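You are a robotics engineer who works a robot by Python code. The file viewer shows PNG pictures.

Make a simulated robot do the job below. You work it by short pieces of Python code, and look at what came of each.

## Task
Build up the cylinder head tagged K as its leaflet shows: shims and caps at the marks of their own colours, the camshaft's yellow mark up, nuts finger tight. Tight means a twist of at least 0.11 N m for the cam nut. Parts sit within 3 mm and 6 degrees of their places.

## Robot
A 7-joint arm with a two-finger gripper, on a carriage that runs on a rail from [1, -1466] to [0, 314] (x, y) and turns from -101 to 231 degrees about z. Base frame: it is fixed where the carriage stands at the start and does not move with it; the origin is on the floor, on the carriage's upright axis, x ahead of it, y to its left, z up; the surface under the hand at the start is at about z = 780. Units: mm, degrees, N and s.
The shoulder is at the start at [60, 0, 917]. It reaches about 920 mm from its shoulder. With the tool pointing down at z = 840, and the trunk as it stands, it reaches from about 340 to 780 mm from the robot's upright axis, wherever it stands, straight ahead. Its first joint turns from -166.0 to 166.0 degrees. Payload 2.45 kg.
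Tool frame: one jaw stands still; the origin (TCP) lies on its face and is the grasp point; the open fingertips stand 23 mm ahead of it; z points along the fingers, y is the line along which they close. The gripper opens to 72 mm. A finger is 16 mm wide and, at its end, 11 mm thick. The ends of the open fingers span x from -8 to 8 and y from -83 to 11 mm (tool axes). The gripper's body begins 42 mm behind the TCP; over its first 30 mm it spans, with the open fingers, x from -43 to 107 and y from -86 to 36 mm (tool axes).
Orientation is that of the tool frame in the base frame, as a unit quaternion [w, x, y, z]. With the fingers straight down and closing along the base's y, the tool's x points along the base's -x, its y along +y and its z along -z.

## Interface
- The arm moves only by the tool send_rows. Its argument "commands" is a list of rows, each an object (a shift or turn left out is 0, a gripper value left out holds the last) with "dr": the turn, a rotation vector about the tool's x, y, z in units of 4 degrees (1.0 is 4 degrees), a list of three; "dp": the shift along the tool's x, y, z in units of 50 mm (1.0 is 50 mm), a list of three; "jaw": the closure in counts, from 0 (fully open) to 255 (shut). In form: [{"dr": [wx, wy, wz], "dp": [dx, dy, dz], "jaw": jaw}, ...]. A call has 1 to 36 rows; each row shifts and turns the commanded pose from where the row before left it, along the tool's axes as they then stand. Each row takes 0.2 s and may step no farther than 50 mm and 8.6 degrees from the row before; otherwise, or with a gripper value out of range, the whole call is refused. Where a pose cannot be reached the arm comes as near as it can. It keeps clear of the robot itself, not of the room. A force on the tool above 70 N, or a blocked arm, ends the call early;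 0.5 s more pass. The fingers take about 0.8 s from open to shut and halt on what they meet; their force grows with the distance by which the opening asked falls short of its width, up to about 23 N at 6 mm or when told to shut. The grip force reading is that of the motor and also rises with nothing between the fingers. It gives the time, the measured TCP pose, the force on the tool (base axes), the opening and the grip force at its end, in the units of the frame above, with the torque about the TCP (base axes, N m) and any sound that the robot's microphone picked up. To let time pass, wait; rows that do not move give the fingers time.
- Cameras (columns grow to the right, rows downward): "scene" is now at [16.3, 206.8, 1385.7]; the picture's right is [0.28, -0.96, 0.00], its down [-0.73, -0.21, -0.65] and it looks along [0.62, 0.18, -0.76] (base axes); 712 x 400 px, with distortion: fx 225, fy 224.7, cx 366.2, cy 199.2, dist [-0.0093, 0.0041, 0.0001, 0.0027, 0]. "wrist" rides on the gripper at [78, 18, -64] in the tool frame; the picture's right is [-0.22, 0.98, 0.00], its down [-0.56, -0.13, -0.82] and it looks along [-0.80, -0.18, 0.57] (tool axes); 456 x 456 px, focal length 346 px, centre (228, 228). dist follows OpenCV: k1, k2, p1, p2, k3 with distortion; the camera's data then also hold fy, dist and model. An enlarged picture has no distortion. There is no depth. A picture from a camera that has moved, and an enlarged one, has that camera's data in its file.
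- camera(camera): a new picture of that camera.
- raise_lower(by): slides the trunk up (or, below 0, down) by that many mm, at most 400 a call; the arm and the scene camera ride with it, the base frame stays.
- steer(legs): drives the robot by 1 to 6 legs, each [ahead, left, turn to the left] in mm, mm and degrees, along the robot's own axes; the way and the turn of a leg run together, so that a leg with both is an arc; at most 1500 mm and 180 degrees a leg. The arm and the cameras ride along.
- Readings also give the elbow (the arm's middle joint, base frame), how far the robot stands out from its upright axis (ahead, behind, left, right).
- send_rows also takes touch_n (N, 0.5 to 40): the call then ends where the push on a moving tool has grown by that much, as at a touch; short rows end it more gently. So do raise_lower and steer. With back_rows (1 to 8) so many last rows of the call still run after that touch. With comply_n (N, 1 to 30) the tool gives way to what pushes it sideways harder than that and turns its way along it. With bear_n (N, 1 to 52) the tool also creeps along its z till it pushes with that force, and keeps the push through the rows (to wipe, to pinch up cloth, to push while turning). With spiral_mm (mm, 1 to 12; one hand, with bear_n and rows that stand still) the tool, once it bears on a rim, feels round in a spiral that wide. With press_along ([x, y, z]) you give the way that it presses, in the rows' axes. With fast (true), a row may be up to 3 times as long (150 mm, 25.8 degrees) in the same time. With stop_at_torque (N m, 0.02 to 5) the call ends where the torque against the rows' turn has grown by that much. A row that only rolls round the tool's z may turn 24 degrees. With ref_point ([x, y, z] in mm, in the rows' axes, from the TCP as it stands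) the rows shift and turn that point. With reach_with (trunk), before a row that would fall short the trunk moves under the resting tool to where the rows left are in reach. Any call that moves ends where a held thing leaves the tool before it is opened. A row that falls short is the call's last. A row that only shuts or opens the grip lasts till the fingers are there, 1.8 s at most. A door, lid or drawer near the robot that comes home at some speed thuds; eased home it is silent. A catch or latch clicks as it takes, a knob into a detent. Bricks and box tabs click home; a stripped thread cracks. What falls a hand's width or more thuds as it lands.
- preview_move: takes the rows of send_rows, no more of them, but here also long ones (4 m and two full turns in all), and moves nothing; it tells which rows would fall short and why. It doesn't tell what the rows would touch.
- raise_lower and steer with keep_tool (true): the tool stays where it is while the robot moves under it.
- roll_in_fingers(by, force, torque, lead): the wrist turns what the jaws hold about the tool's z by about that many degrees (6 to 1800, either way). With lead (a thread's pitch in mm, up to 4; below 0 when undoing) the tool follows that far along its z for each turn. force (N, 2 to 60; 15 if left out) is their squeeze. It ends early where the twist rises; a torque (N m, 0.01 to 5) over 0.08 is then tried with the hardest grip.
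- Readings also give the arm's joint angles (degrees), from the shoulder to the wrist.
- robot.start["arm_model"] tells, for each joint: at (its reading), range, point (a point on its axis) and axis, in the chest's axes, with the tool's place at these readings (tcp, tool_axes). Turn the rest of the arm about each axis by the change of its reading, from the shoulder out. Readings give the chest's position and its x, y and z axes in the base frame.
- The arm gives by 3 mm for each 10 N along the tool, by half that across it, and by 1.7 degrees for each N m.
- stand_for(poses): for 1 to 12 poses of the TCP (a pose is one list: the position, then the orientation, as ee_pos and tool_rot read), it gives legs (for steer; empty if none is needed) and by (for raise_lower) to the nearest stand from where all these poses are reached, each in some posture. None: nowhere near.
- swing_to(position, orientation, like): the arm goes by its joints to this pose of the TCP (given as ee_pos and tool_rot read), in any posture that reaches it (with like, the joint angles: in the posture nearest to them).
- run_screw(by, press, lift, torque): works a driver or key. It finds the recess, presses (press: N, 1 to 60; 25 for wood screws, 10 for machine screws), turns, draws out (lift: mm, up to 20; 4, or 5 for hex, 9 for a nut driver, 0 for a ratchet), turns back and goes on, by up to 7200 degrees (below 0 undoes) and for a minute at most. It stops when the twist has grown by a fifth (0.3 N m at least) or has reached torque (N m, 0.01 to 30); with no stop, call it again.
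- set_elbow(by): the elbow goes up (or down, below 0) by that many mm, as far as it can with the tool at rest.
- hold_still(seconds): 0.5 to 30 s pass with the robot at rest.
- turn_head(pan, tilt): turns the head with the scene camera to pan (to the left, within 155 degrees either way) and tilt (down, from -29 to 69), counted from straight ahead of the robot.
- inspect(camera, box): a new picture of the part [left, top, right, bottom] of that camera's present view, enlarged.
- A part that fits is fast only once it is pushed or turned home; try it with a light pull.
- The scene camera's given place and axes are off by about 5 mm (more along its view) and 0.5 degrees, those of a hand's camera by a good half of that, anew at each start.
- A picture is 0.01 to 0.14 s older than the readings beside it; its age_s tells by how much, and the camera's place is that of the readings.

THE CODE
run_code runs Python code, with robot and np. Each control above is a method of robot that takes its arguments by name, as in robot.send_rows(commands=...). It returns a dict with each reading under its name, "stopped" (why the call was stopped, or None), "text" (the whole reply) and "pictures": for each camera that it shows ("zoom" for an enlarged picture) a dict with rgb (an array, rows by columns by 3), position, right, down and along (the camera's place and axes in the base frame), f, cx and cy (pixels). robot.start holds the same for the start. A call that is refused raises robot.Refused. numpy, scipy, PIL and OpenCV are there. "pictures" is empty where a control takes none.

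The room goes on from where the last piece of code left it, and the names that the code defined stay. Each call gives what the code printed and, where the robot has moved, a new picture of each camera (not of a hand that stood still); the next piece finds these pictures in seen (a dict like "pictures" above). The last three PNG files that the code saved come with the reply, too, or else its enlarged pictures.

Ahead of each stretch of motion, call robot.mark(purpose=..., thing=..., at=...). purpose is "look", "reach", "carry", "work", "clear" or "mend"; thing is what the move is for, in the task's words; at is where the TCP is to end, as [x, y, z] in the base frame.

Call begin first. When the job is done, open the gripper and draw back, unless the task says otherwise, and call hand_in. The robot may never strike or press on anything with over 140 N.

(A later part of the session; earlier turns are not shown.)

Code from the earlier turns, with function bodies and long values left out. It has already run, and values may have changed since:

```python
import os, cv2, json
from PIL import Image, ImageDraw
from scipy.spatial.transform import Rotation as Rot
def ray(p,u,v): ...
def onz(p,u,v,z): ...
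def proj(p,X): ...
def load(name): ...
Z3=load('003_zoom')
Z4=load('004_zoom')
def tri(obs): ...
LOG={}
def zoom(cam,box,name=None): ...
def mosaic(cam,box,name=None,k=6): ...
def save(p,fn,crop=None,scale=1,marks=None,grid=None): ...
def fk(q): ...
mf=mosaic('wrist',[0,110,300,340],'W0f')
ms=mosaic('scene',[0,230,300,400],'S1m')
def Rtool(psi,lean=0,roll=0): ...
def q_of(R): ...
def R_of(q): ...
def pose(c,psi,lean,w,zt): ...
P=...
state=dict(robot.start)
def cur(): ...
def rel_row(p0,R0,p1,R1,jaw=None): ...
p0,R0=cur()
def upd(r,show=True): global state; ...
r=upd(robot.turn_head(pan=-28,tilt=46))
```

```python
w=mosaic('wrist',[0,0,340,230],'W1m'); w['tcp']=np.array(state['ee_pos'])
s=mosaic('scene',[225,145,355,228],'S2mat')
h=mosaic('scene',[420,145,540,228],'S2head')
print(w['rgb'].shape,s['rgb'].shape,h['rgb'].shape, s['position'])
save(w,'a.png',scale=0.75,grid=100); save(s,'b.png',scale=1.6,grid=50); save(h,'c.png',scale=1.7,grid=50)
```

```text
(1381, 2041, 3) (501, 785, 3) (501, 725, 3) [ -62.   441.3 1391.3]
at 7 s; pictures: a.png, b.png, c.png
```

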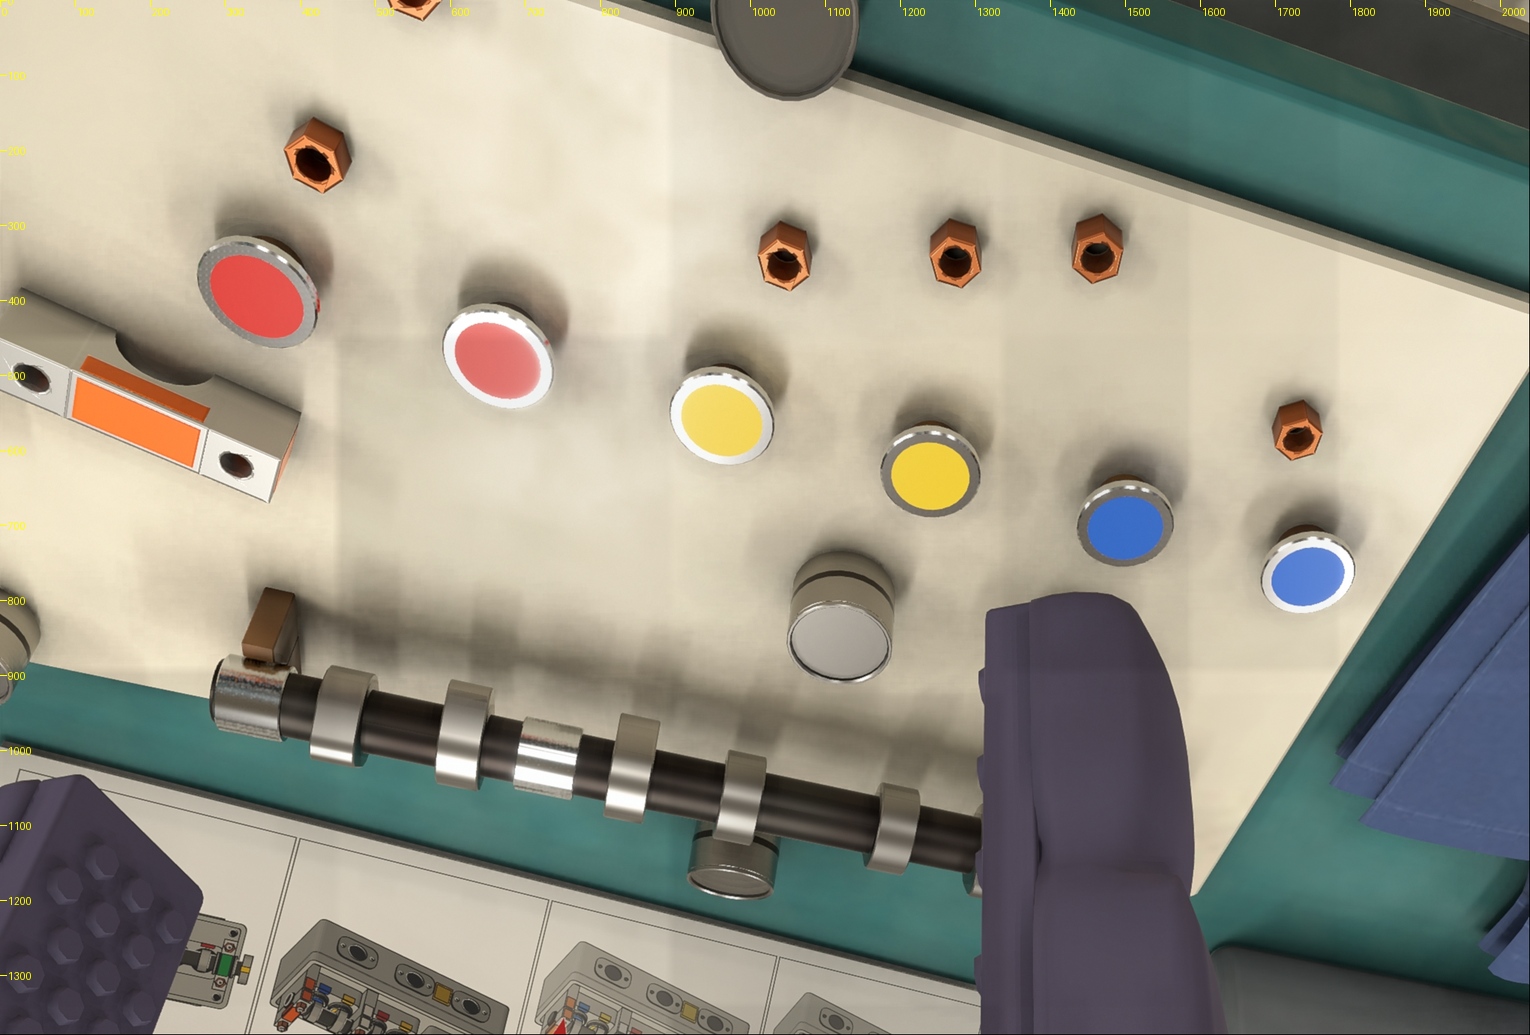

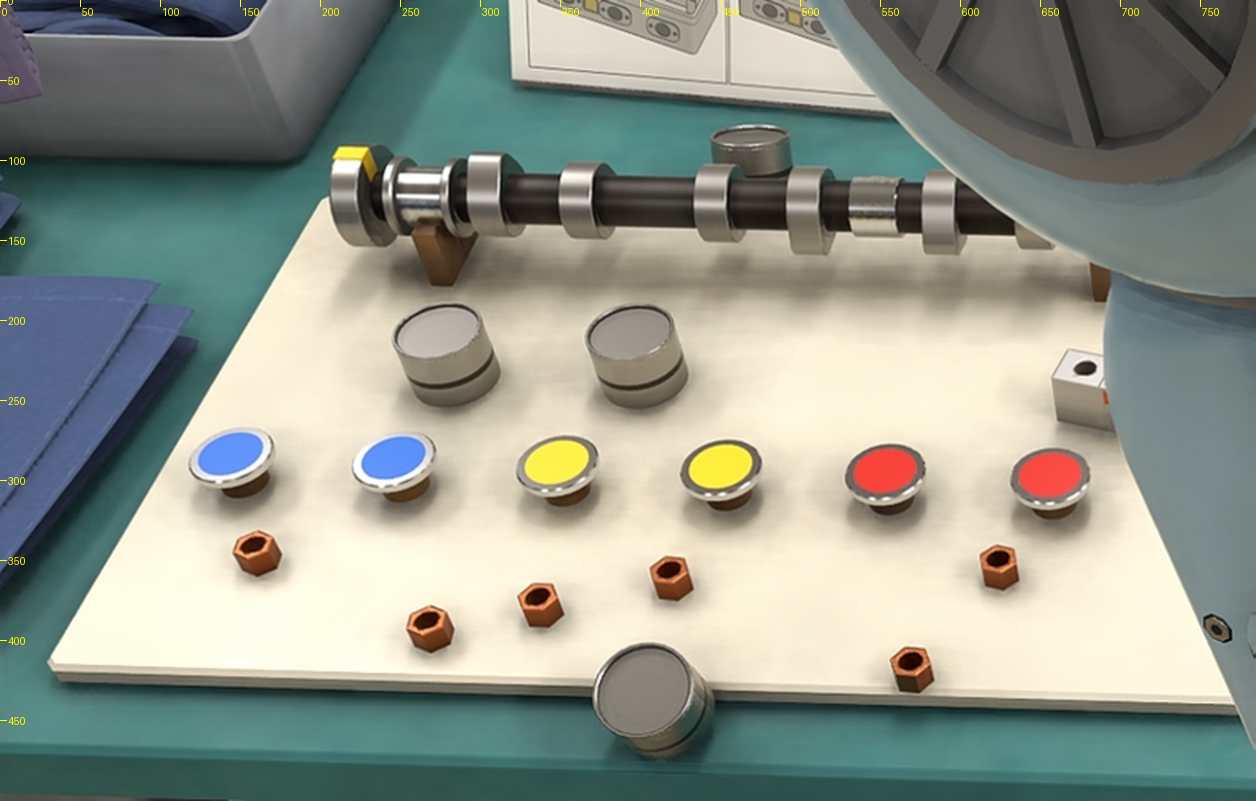

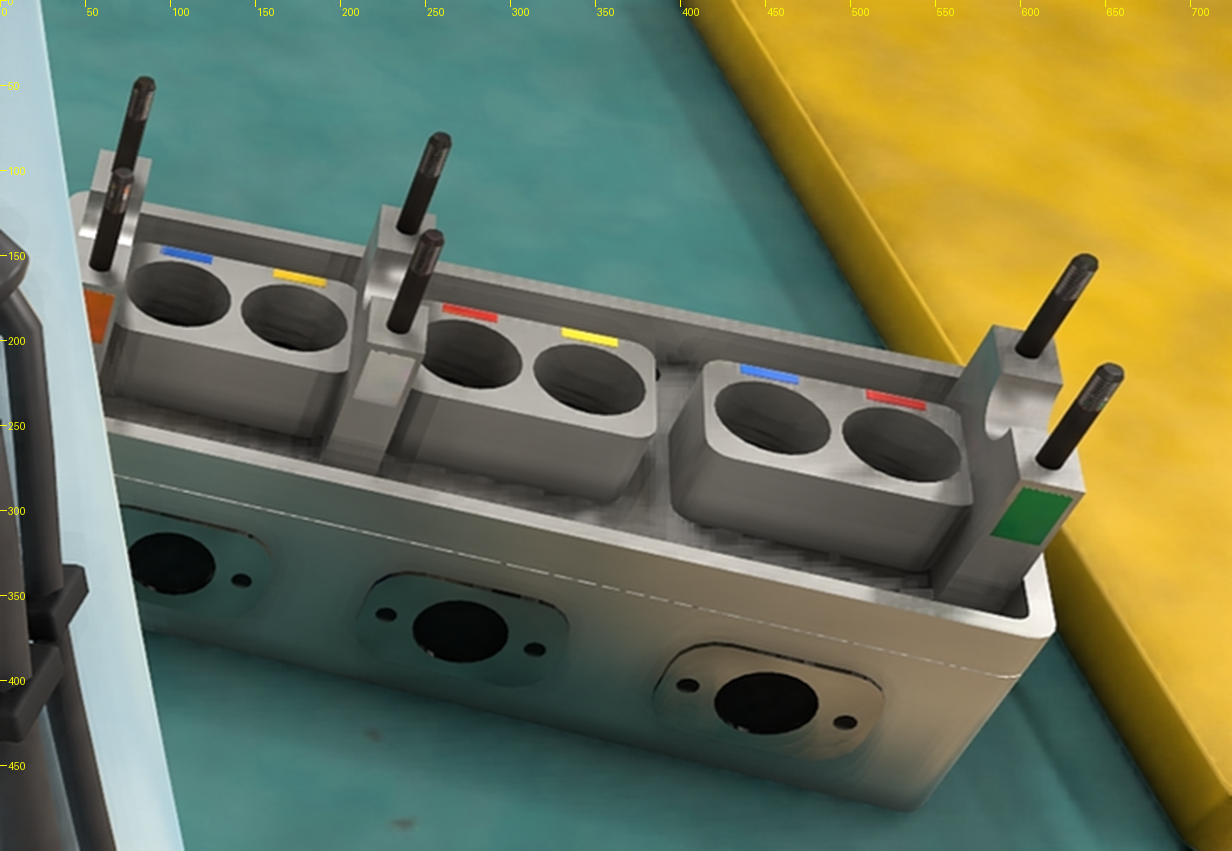

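```python
from scipy.optimize import least_squares
from scipy import ndimage as ndi
LOG['Z3']=Z3; LOG['Z4']=Z4; Z3['cam']='scene'; Z4['cam']='scene'
def blob(p,u,v,kind,rad=90):
    im=p['rgb']; u=int(u);v=int(v); x0=max(u-rad,0);y0=max(v-rad,0)
    c=im[y0:v+rad,x0:u+rad].astype(np.float32); c=cv2.GaussianBlur(c,(0,0),0.6)
    R,G,B=c[...,0],c[...,1],c[...,2]
    f={'r':R-(G+B)/2,'b':B-(R+G)/2,'y':(R+G)/2-B,'g':G-(R+B)/2,'o':R-B,'d':-(R+G+B)/3,'w':(R+G+B)/3}[kind]
    s=np.median(f[v-y0-1:v-y0+2,u-x0-1:u-x0+2]); bg=np.median(f) 
    if kind in 'rbygo': bg=min(np.percentile(f,30),s*0.3)
    m=f>(s+bg)/2; lab,n=ndi.label(m); m=ndi.binary_fill_holes(lab==lab[v-y0,u-x0])
    yy,xx=np.nonzero(m); return xx.mean()+x0+0.5, yy.mean()+y0+0.5, m.sum()
OBS=[]  # (point, picture, u, v, sigma px)
def add(n,pic,u,v,kind=None,rad=90,sig=1.0):
    if kind:
        u2,v2,a=blob(LOG[pic],u,v,kind,rad)
        if np.hypot(u2-u,v2-v)>0.15*rad+2: print('far',n,pic,u,v,round(u2,1),round(v2,1),a)
        u,v=u2,v2
    OBS[:]=[o for o in OBS if not(o[0]==n and o[1]==pic)]
    OBS.append((n,pic,u,v,sig))
names=['sB1','sB2','sY1','sY2','sR1','sR2']; kinds='bbyyrr'
for n,k,a,b,c in zip(names,kinds,[(1307,577),(1125,527),(930,476),(721,420),(497,360),(257,296)],[(230,454),(393,458),(557,462),(720,466),(885,469),(1050,473)],[(103,157),(156,168),(210,180),(266,192),(323,205),(382,217)]):
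    add(n,'W1m',a[0]/.75,a[1]/.75,k,110,1.0); add(n,'S2mat',b[0]/1.6,b[1]/1.6,k,40,0.5); add(n,'Z3',c[0],c[1],k,25,0.5)
for i,(k,a,b,c,d) in enumerate(zip('byrybr',[(733,166),(616,158),(441,145),(319,136),(137,122),None],[(187,255),(300,277),(469,313),(590,337),(769,374),(896,400)],[(223,96),(264,113),(329,140),(374,159),(444,188),(495,209)],[(669,207),None,(815,155),(870,136),None,None])):
    n=f'm{i+1}'
    if a: add(n,'W0m',a[0]*2,a[1]*2,k,90,1.0)
    add(n,'S2head',b[0]/1.7,b[1]/1.7,k,25,0.5); add(n,'Z4',c[0],c[1],k,20,0.5)
    if d: add(n,'S1m',d[0]/.6,d[1]/.6,k,40,0.7)
save(LOG['W0m'],'a.png',crop=[900,0,1900,650],scale=1.3,grid=50)
save(Z4,'b.png',crop=[120,0,620,330],scale=2.6,grid=20)
save(LOG['S1m'],'c.png',crop=[700,150,1600,650],scale=1.5,grid=50)
```

```text
at 7 s; pictures: a.png, b.png, c.png
```

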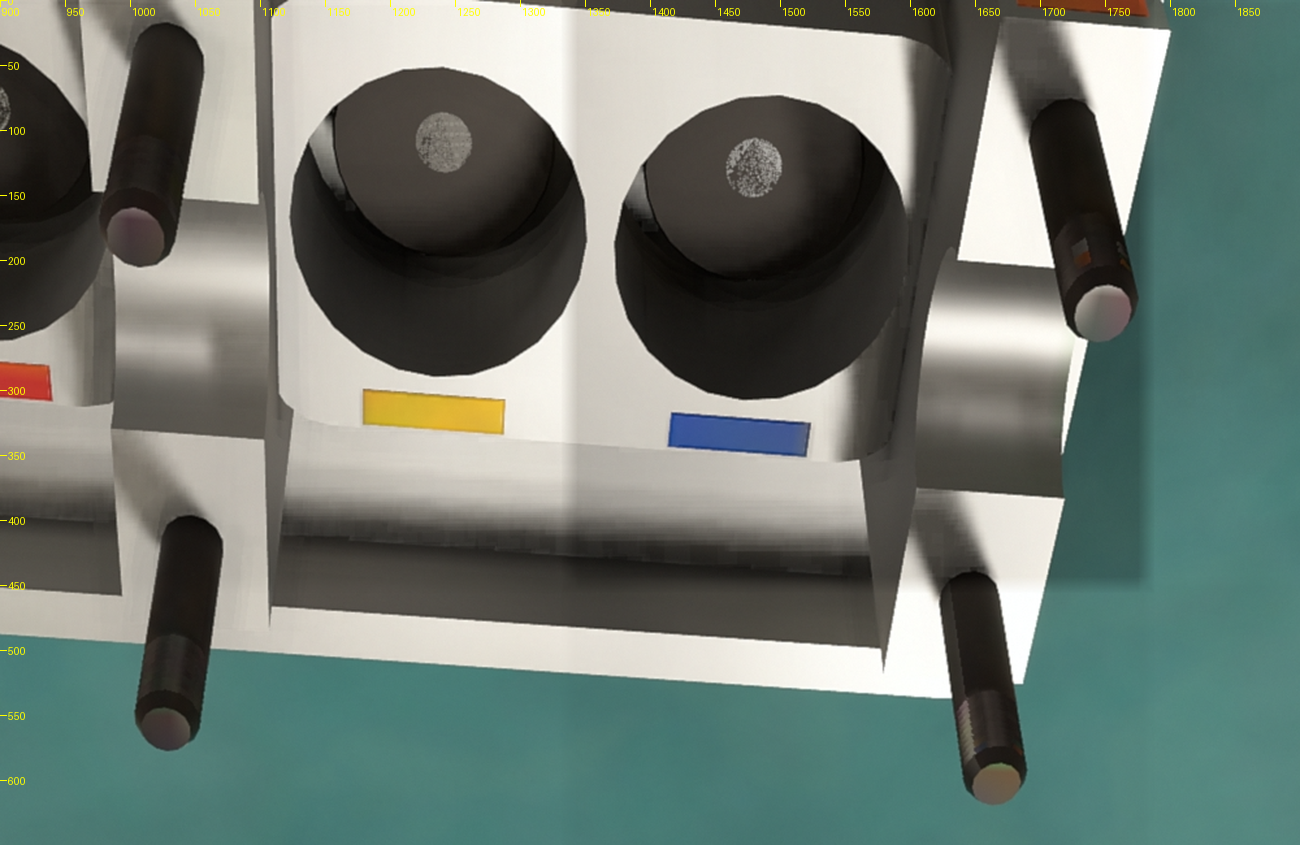

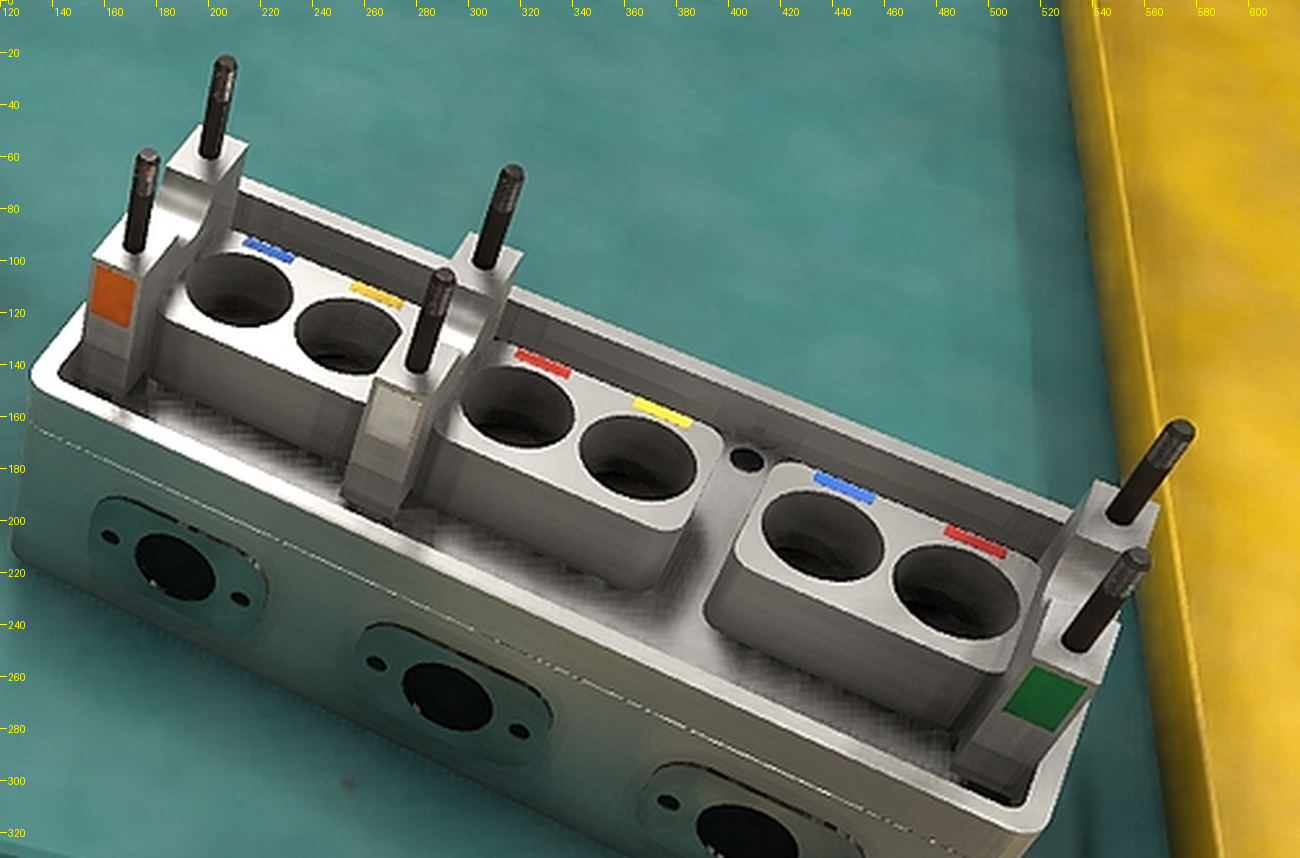

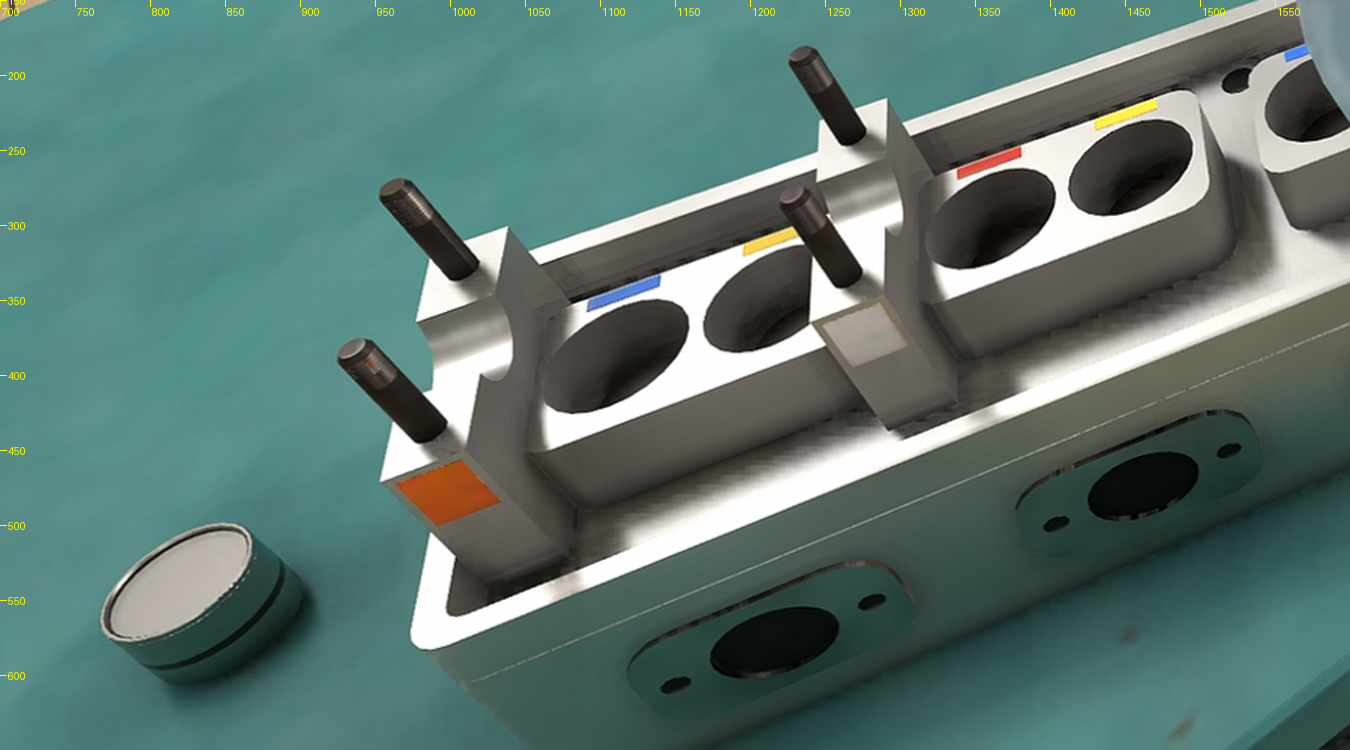

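```python
def addc(pic,crop,scale,sig,**kw):
    for n,(u,v) in kw.items(): add(n,pic,crop[0]+u/scale,crop[1]+v/scale,sig=sig)
addc('W0m',(900,0),1.3,1.5,Of=(996,783),On=(1102,313),Wf=(166,729),Wn=(135,237),h1=(760,249),h2=(438,224),tOno=(1170,30),tOni=(1005,18),tOfo=(1023,683),tOfi=(883,673))
addc('W0m',(0,0),.5,2,b5=(1072,146),h3=(433,71),h4=(303,61))
addc('Z4',(120,0),2.6,0.7,Of=(226,62),On=(148,156),Wf=(512,171),Wn=(443,275),Gf=(1181,428),Gn=(1137,556),h1=(240,289),h3=(517,406),h4=(638,456),h5=(823,535),h6=(956,591),tOno=(93,257),tOni=(140,277),tOfi=(248,145),tOfo=(201,125),tGfo=(1160,506),tGfi=(1098,480),tGno=(1096,684),tGni=(1031,657))
addc('S1m',(700,150),1.5,1.0,Of=(396,187),On=(355,349),Wf=(804,54),Wn=(795,196),h1=(616,355),h3=(990,218),h4=(1130,167),tOno=(380,482),tOni=(464,450),tOfi=(509,227),b5=(178,582))
addc('S2head',(0,0),1.7,0.8,Of=(144,82),On=(122,175),Wf=(440,138),Wn=(432,236),Gf=(1085,261),Gn=(1110,371),h1=(179,293),h2=(294,317),h4=(589,379),h5=(772,417),h6=(901,444),tGno=(1084,492),tGni=(1018,479),tGfi=(994,325))
addc('W1m',(0,0),.75,2,n6=(314,165),n4=(785,263),n3=(955,263),n2=(1097,259),n1=(1298,439),b2=(840,641))
addc('S2mat',(0,0),1.6,.8,n1=(255,544),n2=(428,620),n3=(538,597),n4=(669,569),n6=(998,558),n5=(911,660),b1=(438,330),b2=(630,331),b3=(750,137),b6=(643,689))
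save(Z3,'a.png',crop=[0,30,380,310],scale=3.6,grid=20)
save(Z3,'b.png',crop=[340,80,712,320],scale=3.6,grid=20)
```

```text
at 7 s; pictures: a.png, b.png
```

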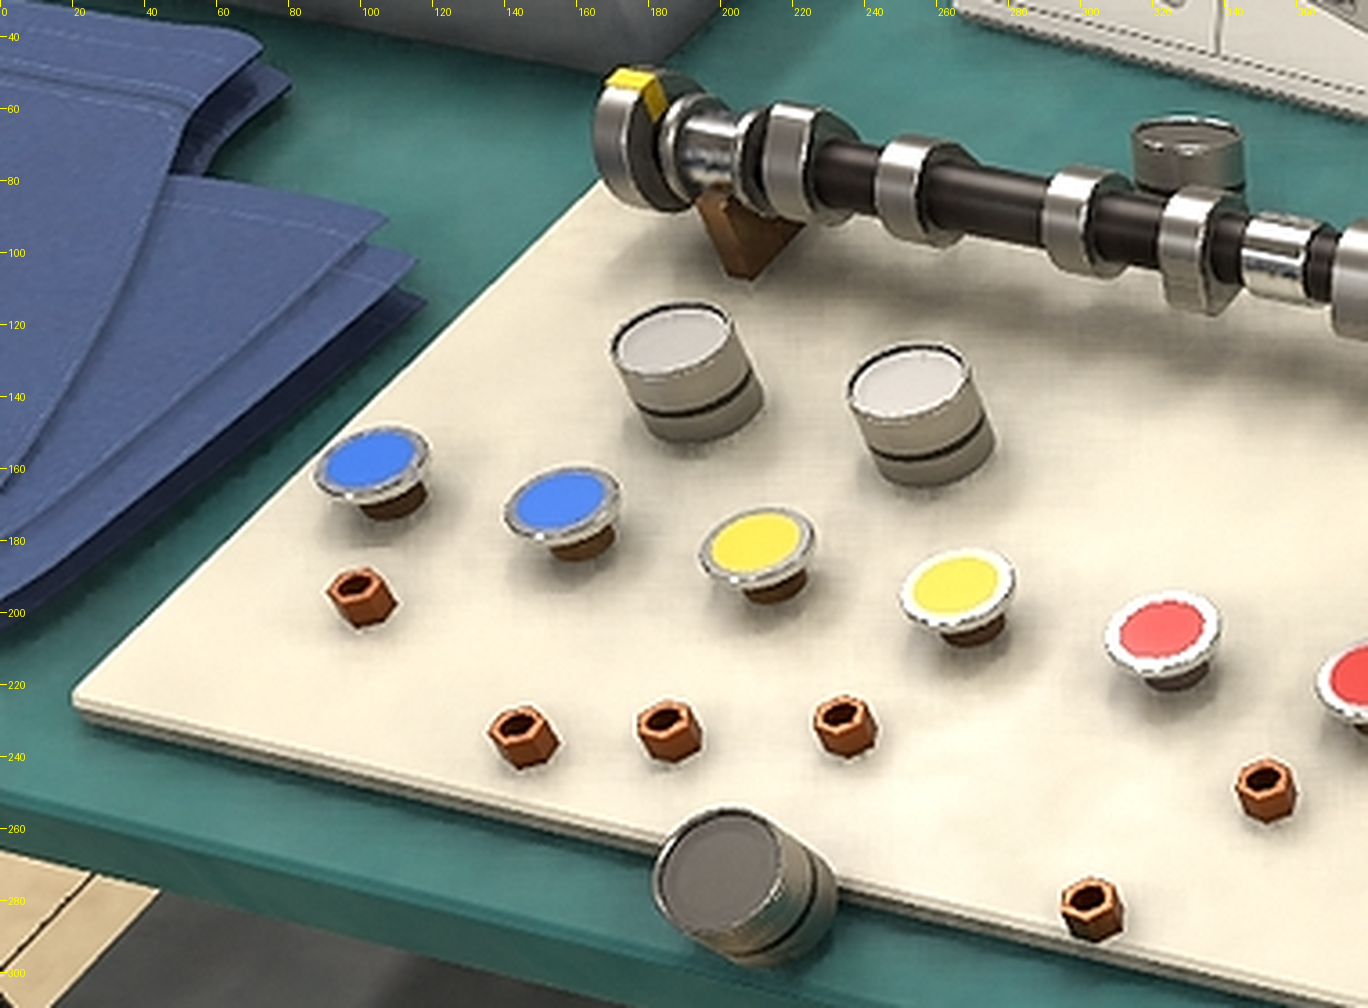

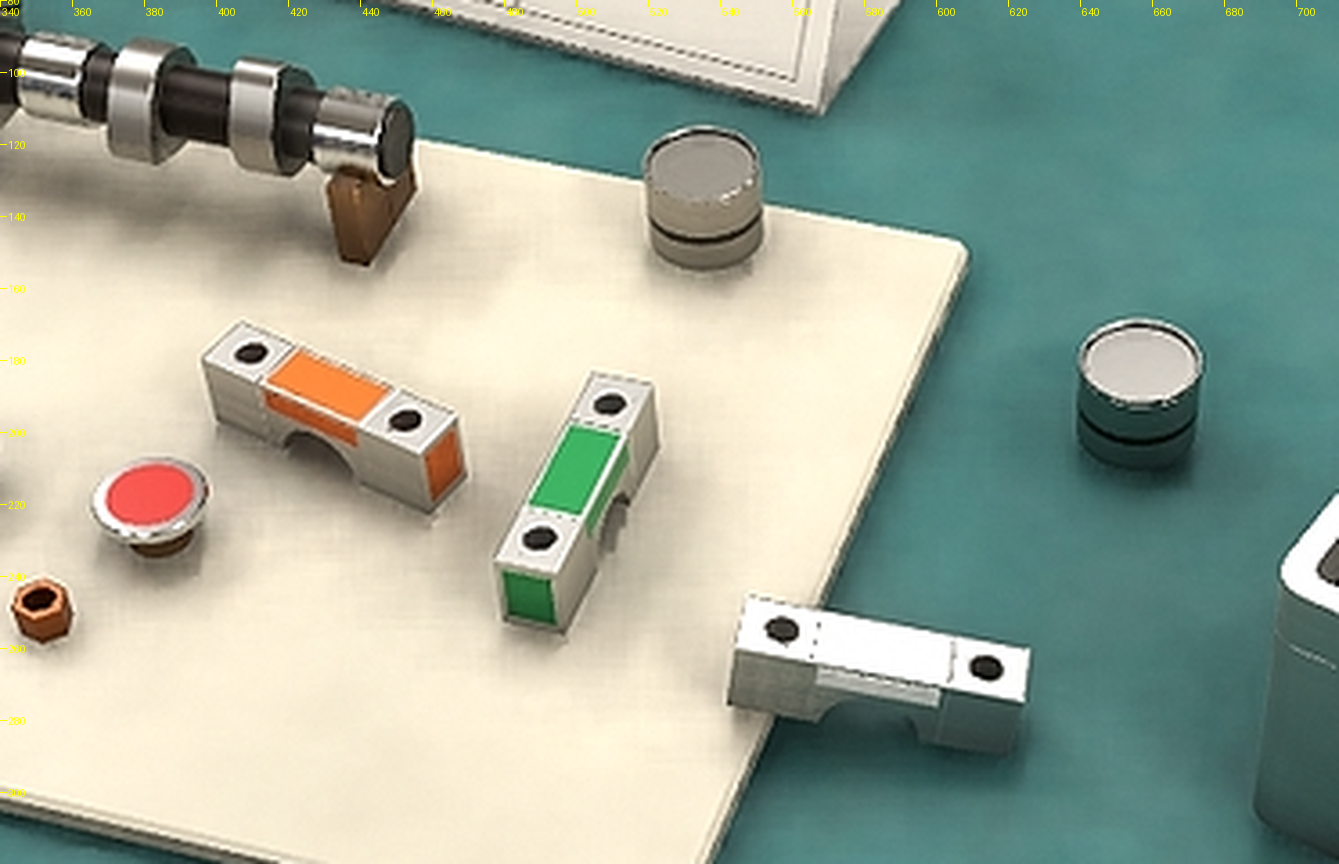

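```python
addc('Z3',(0,30),3.6,0.6,n1=(356,584),n2=(518,723),n3=(665,718),n4=(841,713),n5=(1087,896),n6=(1264,776),b1=(672,340),b2=(909,381),b3=(1187,134),b6=(722,869))
addc('Z3',(340,80),3.6,0.6,b4=(702,163),b5=(1141,363),cO1=(251,352),cO2=(405,420),cG1=(609,403),cG2=(539,538),cW1=(782,629),cW2=(986,667))
addc('W1m',(0,0),.75,2,cO1=(236,464),cO2=(31,377))
addc('S2mat',(0,0),1.6,.8,cO1=(1085,368))
addc('S1m',(0,0),.6,1.5,cW1=(372,554),cW2=(493,473),cG1=(198,562),b4=(198,437))
CAL={'wrist':np.zeros(6),'scene':np.zeros(6)}; PERR={}
def corr(p,cal=None,pe=None):
    cam=p.get('cam') or ('wrist' if p['rgb'].shape[0]==p['rgb'].shape[1] else 'scene')
    c=(cal or CAL)[cam]
    A=np.stack([p['right'],p['down'],p['along']],1); U,_,Vt=np.linalg.svd(A); A=U@Vt
    A2=A@Rot.from_rotvec(np.radians(c[3:6])).as_matrix(); pos=np.array(p['position'])+A@c[:3]
    if pe is not None:
        A2=Rot.from_rotvec(np.radians(pe[3:])).as_matrix()@A2; pos=pos+pe[:3]
    q=dict(p); q.update(position=pos,right=A2[:,0],down=A2[:,1],along=A2[:,2]); return q
GROUP={'Z3':'s0','Z4':'s0','S1m':'s1','S2mat':'s2','S2head':'s2'}
PTS={}
def C(name): return corr(LOG[name],pe=PERR.get(GROUP.get(name,name)))
def bundle(extra=None,verbose=True,pos_sig=0.4,rot_sig=0.04):
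    from collections import Counter
    cnt=Counter(o[0] for o in OBS); pn=[n for n in cnt if cnt[n]>1]; ob=[o for o in OBS if o[0] in pn]
    pics=sorted({o[1] for o in ob}); gs=sorted({GROUP.get(k,k) for k in pics})
    X0=[tri([(C(o[1]),o[2],o[3]) for o in ob if o[0]==n])[0] for n in pn]
    x0=np.concatenate([CAL['wrist'],CAL['scene']]+[PERR.get(g,np.zeros(6)) for g in gs]+X0)
    idx={k:(np.array([pn.index(o[0]) for o in ob if o[1]==k]),np.array([[o[2],o[3]] for o in ob if o[1]==k]),np.array([o[4] for o in ob if o[1]==k])) for k in pics}
    def un(x): return {'wrist':x[:6],'scene':x[6:12]},dict(zip(gs,x[12:12+6*len(gs)].reshape(-1,6))),x[12+6*len(gs):].reshape(-1,3)
    def res(x,det=False):
        cal,pe,X=un(x); out=[];D={}
        for k in pics:
            i,uv,sg=idx[k]; e=proj(corr(LOG[k],cal,pe[GROUP.get(k,k)]),X[i])-uv; out.append((e/sg[:,None]).ravel()); D[k]=(i,e,sg)
        out+= [cal['wrist']/np.array([2,2,2.5,.3,.3,.3]),cal['scene']/np.array([4,4,6,.5,.5,.5])]
        for g in gs: out.append(pe[g]/(np.array([.7]*3+[.1]*3) if g[0]=='s' else np.array([pos_sig]*3+[rot_sig]*3)))
        if extra: out.append(np.array(extra(dict(zip(pn,X)))))
        return D if det else np.concatenate(out)
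    s=least_squares(res,x0,loss='soft_l1',f_scale=2)
    cal,pe,X=un(s.x); CAL.update({k:v.copy() for k,v in cal.items()}); PERR.update(pe); PTS.update(dict(zip(pn,X)))
    cov=np.linalg.pinv(s.jac.T@s.jac); sd=np.sqrt(np.diag(cov))
    if verbose:
        print('wrist',cal['wrist'],'+-',sd[:6]); print('scene',cal['scene'],'+-',sd[6:12])
        for k,(i,e,sg) in res(s.x,True).items():
            print(k,'rms %.2f'%np.sqrt((e**2).mean()),pe[GROUP.get(k,k)],[(pn[a],np.round(b,1).tolist()) for a,b,c in zip(i,e,sg) if np.linalg.norm(b)>3*c])
    return dict(zip(pn,sd[12+6*len(gs):].reshape(-1,3)))
def level(P):
    out=[]
    for grp in (['sB1','sB2','sY1','sY2','sR1','sR2'],['m1','m2','m3','m4','m5','m6'],['h1','h2','h3','h4','h5','h6'],['Of','On','Wf','Wn','Gf','Gn'],['n1','n2','n3','n4','n5','n6'],['tOno','tOni','tOfo','tOfi','tGfi','tGno','tGni']):
        z=np.array([P[g][2] for g in grp if g in P]); out+=list((z-z.mean())/0.2)
    return out
sd=bundle(level)
for n in sorted(PTS): print(n,PTS[n],sd[n])
```

```text
wrist [-0.28 -0.47 -0.27 -0.03  0.2   0.34] +- [1.57 1.78 2.08 0.19 0.15 0.1 ]
scene [ 0.07 -4.52  3.39 -0.31  0.24  0.12] +- [1.33 2.   1.74 0.13 0.11 0.11]
S1m rms 0.68 [-0.01  0.1   0.23  0.01 -0.07 -0.03] []
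S2head rms 0.28 [ 0.06 -0.09 -0.05 -0.02  0.01 -0.  ] []
S2mat rms 0.31 [ 0.06 -0.09 -0.05 -0.02  0.01 -0.  ] []
W0m rms 0.40 [-0.01 -0.06 -0.04  0.    0.   -0.  ] []
W1m rms 0.91 [-0.04  0.04  0.03  0.01 -0.    0.  ] []
Z3 rms 0.51 [ 0.08  0.04 -0.14 -0.04  0.03  0.04] [('b4', [-0.1, 3.2])]
Z4 rms 0.32 [ 0.08  0.04 -0.14 -0.04  0.03  0.04] []
Gf [518.62 -44.33 942.55] [2.33 1.95 2.4 ]
Gn [467.01 -28.33 942.56] [2.18 1.83 2.4 ]
Of [603.69 230.08 942.56] [2.52 1.9  2.4 ]
On [551.95 246.06 942.52] [2.34 1.81 2.4 ]
Wf [575.39 138.26 942.55] [2.41 1.87 2.4 ]
Wn [523.53 154.21 942.54] [2.24 1.77 2.39]
b1 [588.13 835.32 817.71] [3.81 2.98 3.26]
b2 [590.13 757.69 817.37] [3.22 2.4  2.8 ]
b3 [730.29 742.65 812.18] [4.45 2.92 3.43]
b4 [698.38 480.35 805.81] [9.29 4.56 7.54]
b5 [649.36 331.77 810.25] [3.24 2.16 3.02]
b6 [412.79 707.08 809.45] [2.78 2.26 3.01]
cG1 [587.62 468.59 814.39] [6.61 3.88 6.52]
cO1 [578.85 572.39 814.35] [2.85 2.09 2.66]
cO2 [565.36 520.08 814.39] [2.75 2.04 2.65]
cW1 [518.77 395.7  815.55] [5.29 2.94 5.88]
cW2 [528.53 343.64 806.68] [5.23 2.52 5.78]
h1 [567.61 210.87 881.29] [2.48 1.86 2.45]
h2 [556.22 173.95 881.3 ] [2.43 1.85 2.45]
h3 [539.37 119.65 881.3 ] [2.38 1.84 2.45]
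h4 [527.96  82.5  881.3 ] [2.35 1.85 2.45]
h5 [511.43  28.44 881.27] [2.36 1.88 2.46]
h6 [499.95  -8.61 881.27] [2.33 1.9  2.46]
m1 [589.73 203.98 880.57] [2.55 1.89 2.45]
m2 [578.39 167.17 880.55] [2.5  1.88 2.45]
m3 [561.55 112.64 880.55] [2.45 1.87 2.45]
m4 [550.07  75.57 880.54] [2.42 1.88 2.45]
m5 [533.31  21.31 880.55] [2.38 1.9  2.45]
m6 [521.78 -15.64 880.58] [2.36 1.92 2.45]
n1 [484.91 876.29 799.91] [2.92 2.48 2.59]
n2 [450.17 798.68 799.89] [2.7  2.24 2.59]
n3 [462.93 761.8  799.87] [2.69 2.18 2.59]
n4 [477.6  717.   799.89] [2.7  2.12 2.59]
n5 [437.18 619.1  799.91] [2.51 1.95 2.59]
n6 [488.12 595.23 799.89] [2.59 1.97 2.58]
sB1 [526.66 899.82 805.99] [3.07 2.6  2.58]
sB2 [526.68 835.9  805.98] [2.97 2.42 2.58]
sR1 [526.63 643.98 805.99] [2.73 2.07 2.57]
sR2 [526.67 580.12 805.96] [2.67 2.01 2.57]
sY1 [526.67 772.01 805.97] [2.88 2.28 2.58]
sY2 [526.7  708.16 805.96] [2.8  2.16 2.58]
tGfi [531.56 -39.88 905.54] [2.43 2.   2.47]
tGni [458.94 -16.57 905.52] [2.22 1.84 2.47]
tGno [453.86 -33.37 905.57] [2.2  1.86 2.47]
tOfi [610.85 218.32 905.55] [2.62 1.93 2.47]
tOfo [616.26 235.5  905.55] [2.65 1.95 2.47]
tOni [538.66 241.08 905.53] [2.36 1.8  2.47]
tOno [543.62 257.88 905.54] [2.38 1.82 2.47]
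at 7 s; pictures: none, as the robot has not moved
```

```python
def circ(c,r,n=(0,0,1),N=72,a0=0,a1=360):
    n=np.array(n,float);n/=np.linalg.norm(n); e1=np.cross([0,1,0],n);e1/=np.linalg.norm(e1);e2=np.cross(n,e1)
    t=np.radians(np.linspace(a0,a1,N,endpoint=(a1-a0)<360)); return np.array(c)+r*(np.outer(np.cos(t),e1)+np.outer(np.sin(t),e2))
def rectify(p,c,half=25,res=0.1,n=(0,0,1),psi=0):
    """top view of the plane through c; picture up = azimuth psi, left = psi+90"""
    n=np.array(n,float);n/=np.linalg.norm(n); a=np.array([np.cos(np.radians(psi)),np.sin(np.radians(psi)),0]); e1=a-n*(a@n);e1/=np.linalg.norm(e1);e2=np.cross(n,e1)
    hx,hy=(half,half) if np.isscalar(half) else half
    gx=np.arange(-hx,hx,res)+res/2; gy=np.arange(-hy,hy,res)+res/2; U,V=np.meshgrid(gx,gy)
    X=np.array(c)-V[...,None]*e1-U[...,None]*e2
    uv=proj(p,X.reshape(-1,3)).reshape(len(gy),len(gx),2).astype(np.float32)-0.5
    return cv2.remap(p['rgb'],uv[...,0],uv[...,1],cv2.INTER_CUBIC)
def rect_sheet(items,fn,half=22,res=0.1,cols=3):
    ims=[]
    for it in items:
        p,c,rs=it[:3]; n=it[3] if len(it)>3 else (0,0,1)
        im=np.ascontiguousarray(rectify(p,c,half,res,n)); m=im.shape[0]//2
        for r in rs:
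            for a in np.arange(0,360,6): cv2.circle(im,(int(round(m-.5+r/res*np.cos(np.radians(a)))),int(round(m-.5+r/res*np.sin(np.radians(a))))),1,(255,0,255),-1)
        cv2.drawMarker(im,(m,m),(255,0,255),cv2.MARKER_CROSS,10); ims.append(im)
    while len(ims)%cols: ims.append(np.zeros_like(ims[0]))
    Image.fromarray(np.vstack([np.hstack(ims[i:i+cols]) for i in range(0,len(ims),cols)])).save(fn)
rect_sheet([(C('W0m'),PTS['h2'],[18]),(C('W0m'),PTS['b5'],[17.5]),(C('W1m'),PTS['b2'],[17.5]),(C('W1m'),PTS['sY1'],[15.5]),(C('W1m'),PTS['n3'],[6.5]),(C('W1m'),PTS['b3'],[17.5])],'a.png')
n6=np.array([-np.sin(np.radians(17)),0,np.cos(np.radians(17))])
rect_sheet([(C(k),PTS['b6'],[17.5],n6) for k in ('W1m','S2mat','Z3')]+[(C(k),PTS['b1'],[17.5]) for k in ('S2mat','Z3')]+[(C('Z3'),PTS['b3'],[17.5])],'b.png')
```

```text
at 7 s; pictures: a.png, b.png
```

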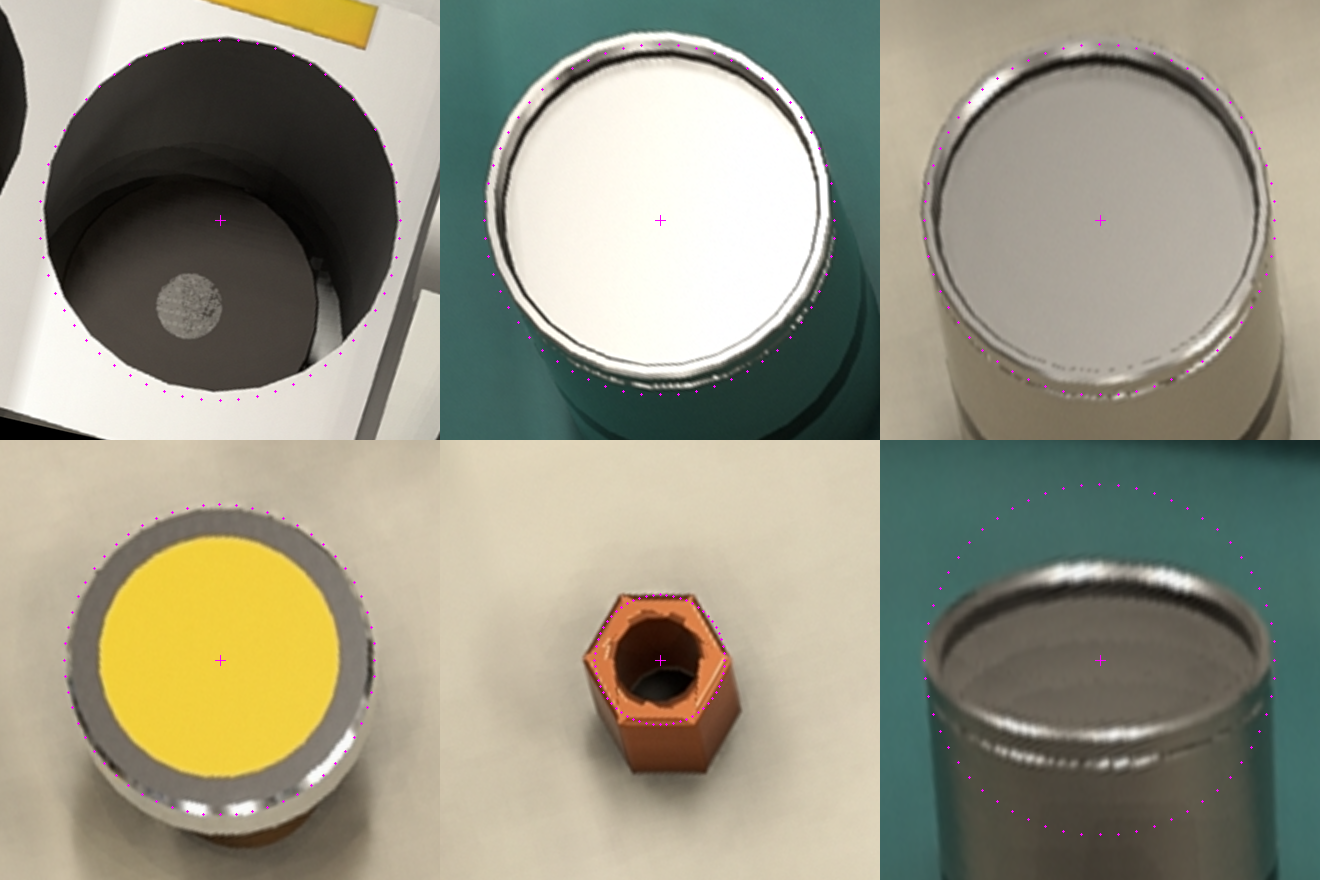

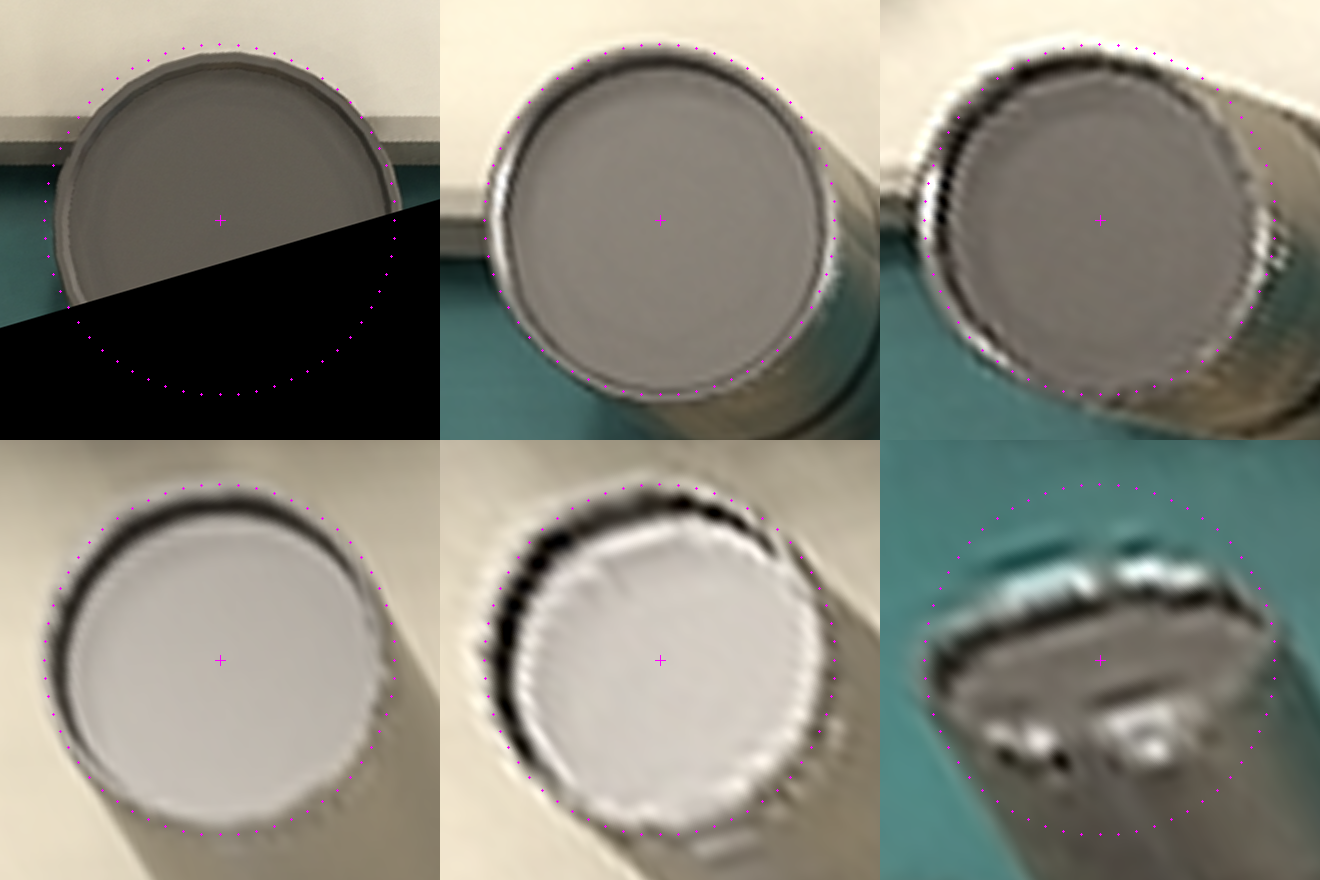

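```python
def strip(pics,c,half,res,fn,psi=0,step=10):
    ims=[]
    for k in pics:
        p=C(k) if isinstance(k,str) else k
        im=np.ascontiguousarray(rectify(p,c,half,res,psi=psi)); H,W=im.shape[:2]
        for d in range(-int(half[0]//step)*step,int(half[0])+1,step):
            x=int(W/2-d/res); cv2.line(im,(x,0),(x,5),(255,0,255),1)
            if d%(2*step)==0: cv2.putText(im,str(d),(x-8,16),0,0.35,(255,0,255),1)
        for d in range(-int(half[1]//step)*step,int(half[1])+1,step):
            y=int(H/2-d/res); cv2.line(im,(0,y),(5,y),(255,0,255),1); cv2.putText(im,str(d),(7,y+4),0,0.35,(255,0,255),1)
        im[H//2,::6]=(255,0,255); im[::6,W//2]=(255,0,255); ims.append(im)
    Image.fromarray(np.vstack(ims)).save(fn)
strip(['W1m','S2mat','Z3'],(662,730,826),(185,35),0.25,'a.png')
# leaflet corners
Z2=load('002_zoom'); Z2['cam']='scene'; LOG['Z2']=Z2; GROUP['Z2']='s0'
for nm,(u,v) in dict(BL=(160,311),BR=(484,395)).items(): print(nm,onz(C('Z2'),u,v,784))
for z in (950,1000,1050): print(z,onz(C('Z2'),170,23,z),onz(C('Z2'),533,84,z))
o,d=ray(C('W0m'),1241,110); 
for z in (865,860,855,850): print(z,o+d*(z-o[2])/d[2]-PTS['h2'])
```

```text
BL [807.29 882.29 784.  ]
BR [761.66 459.57 784.  ]
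950 [1219.74 1052.77  950.  ] [1158.07  516.21  950.  ]
1000 [1082.32  955.91 1000.  ] [1027.73  480.89 1000.  ]
1050 [ 944.91  859.04 1050.  ] [ 897.39  445.58 1050.  ]
865 [ -1.76   0.64 -16.3 ]
860 [  0.33  -0.09 -21.3 ]
855 [  2.43  -0.82 -26.3 ]
850 [  4.53  -1.54 -31.3 ]
at 7 s; pictures: a.png
```

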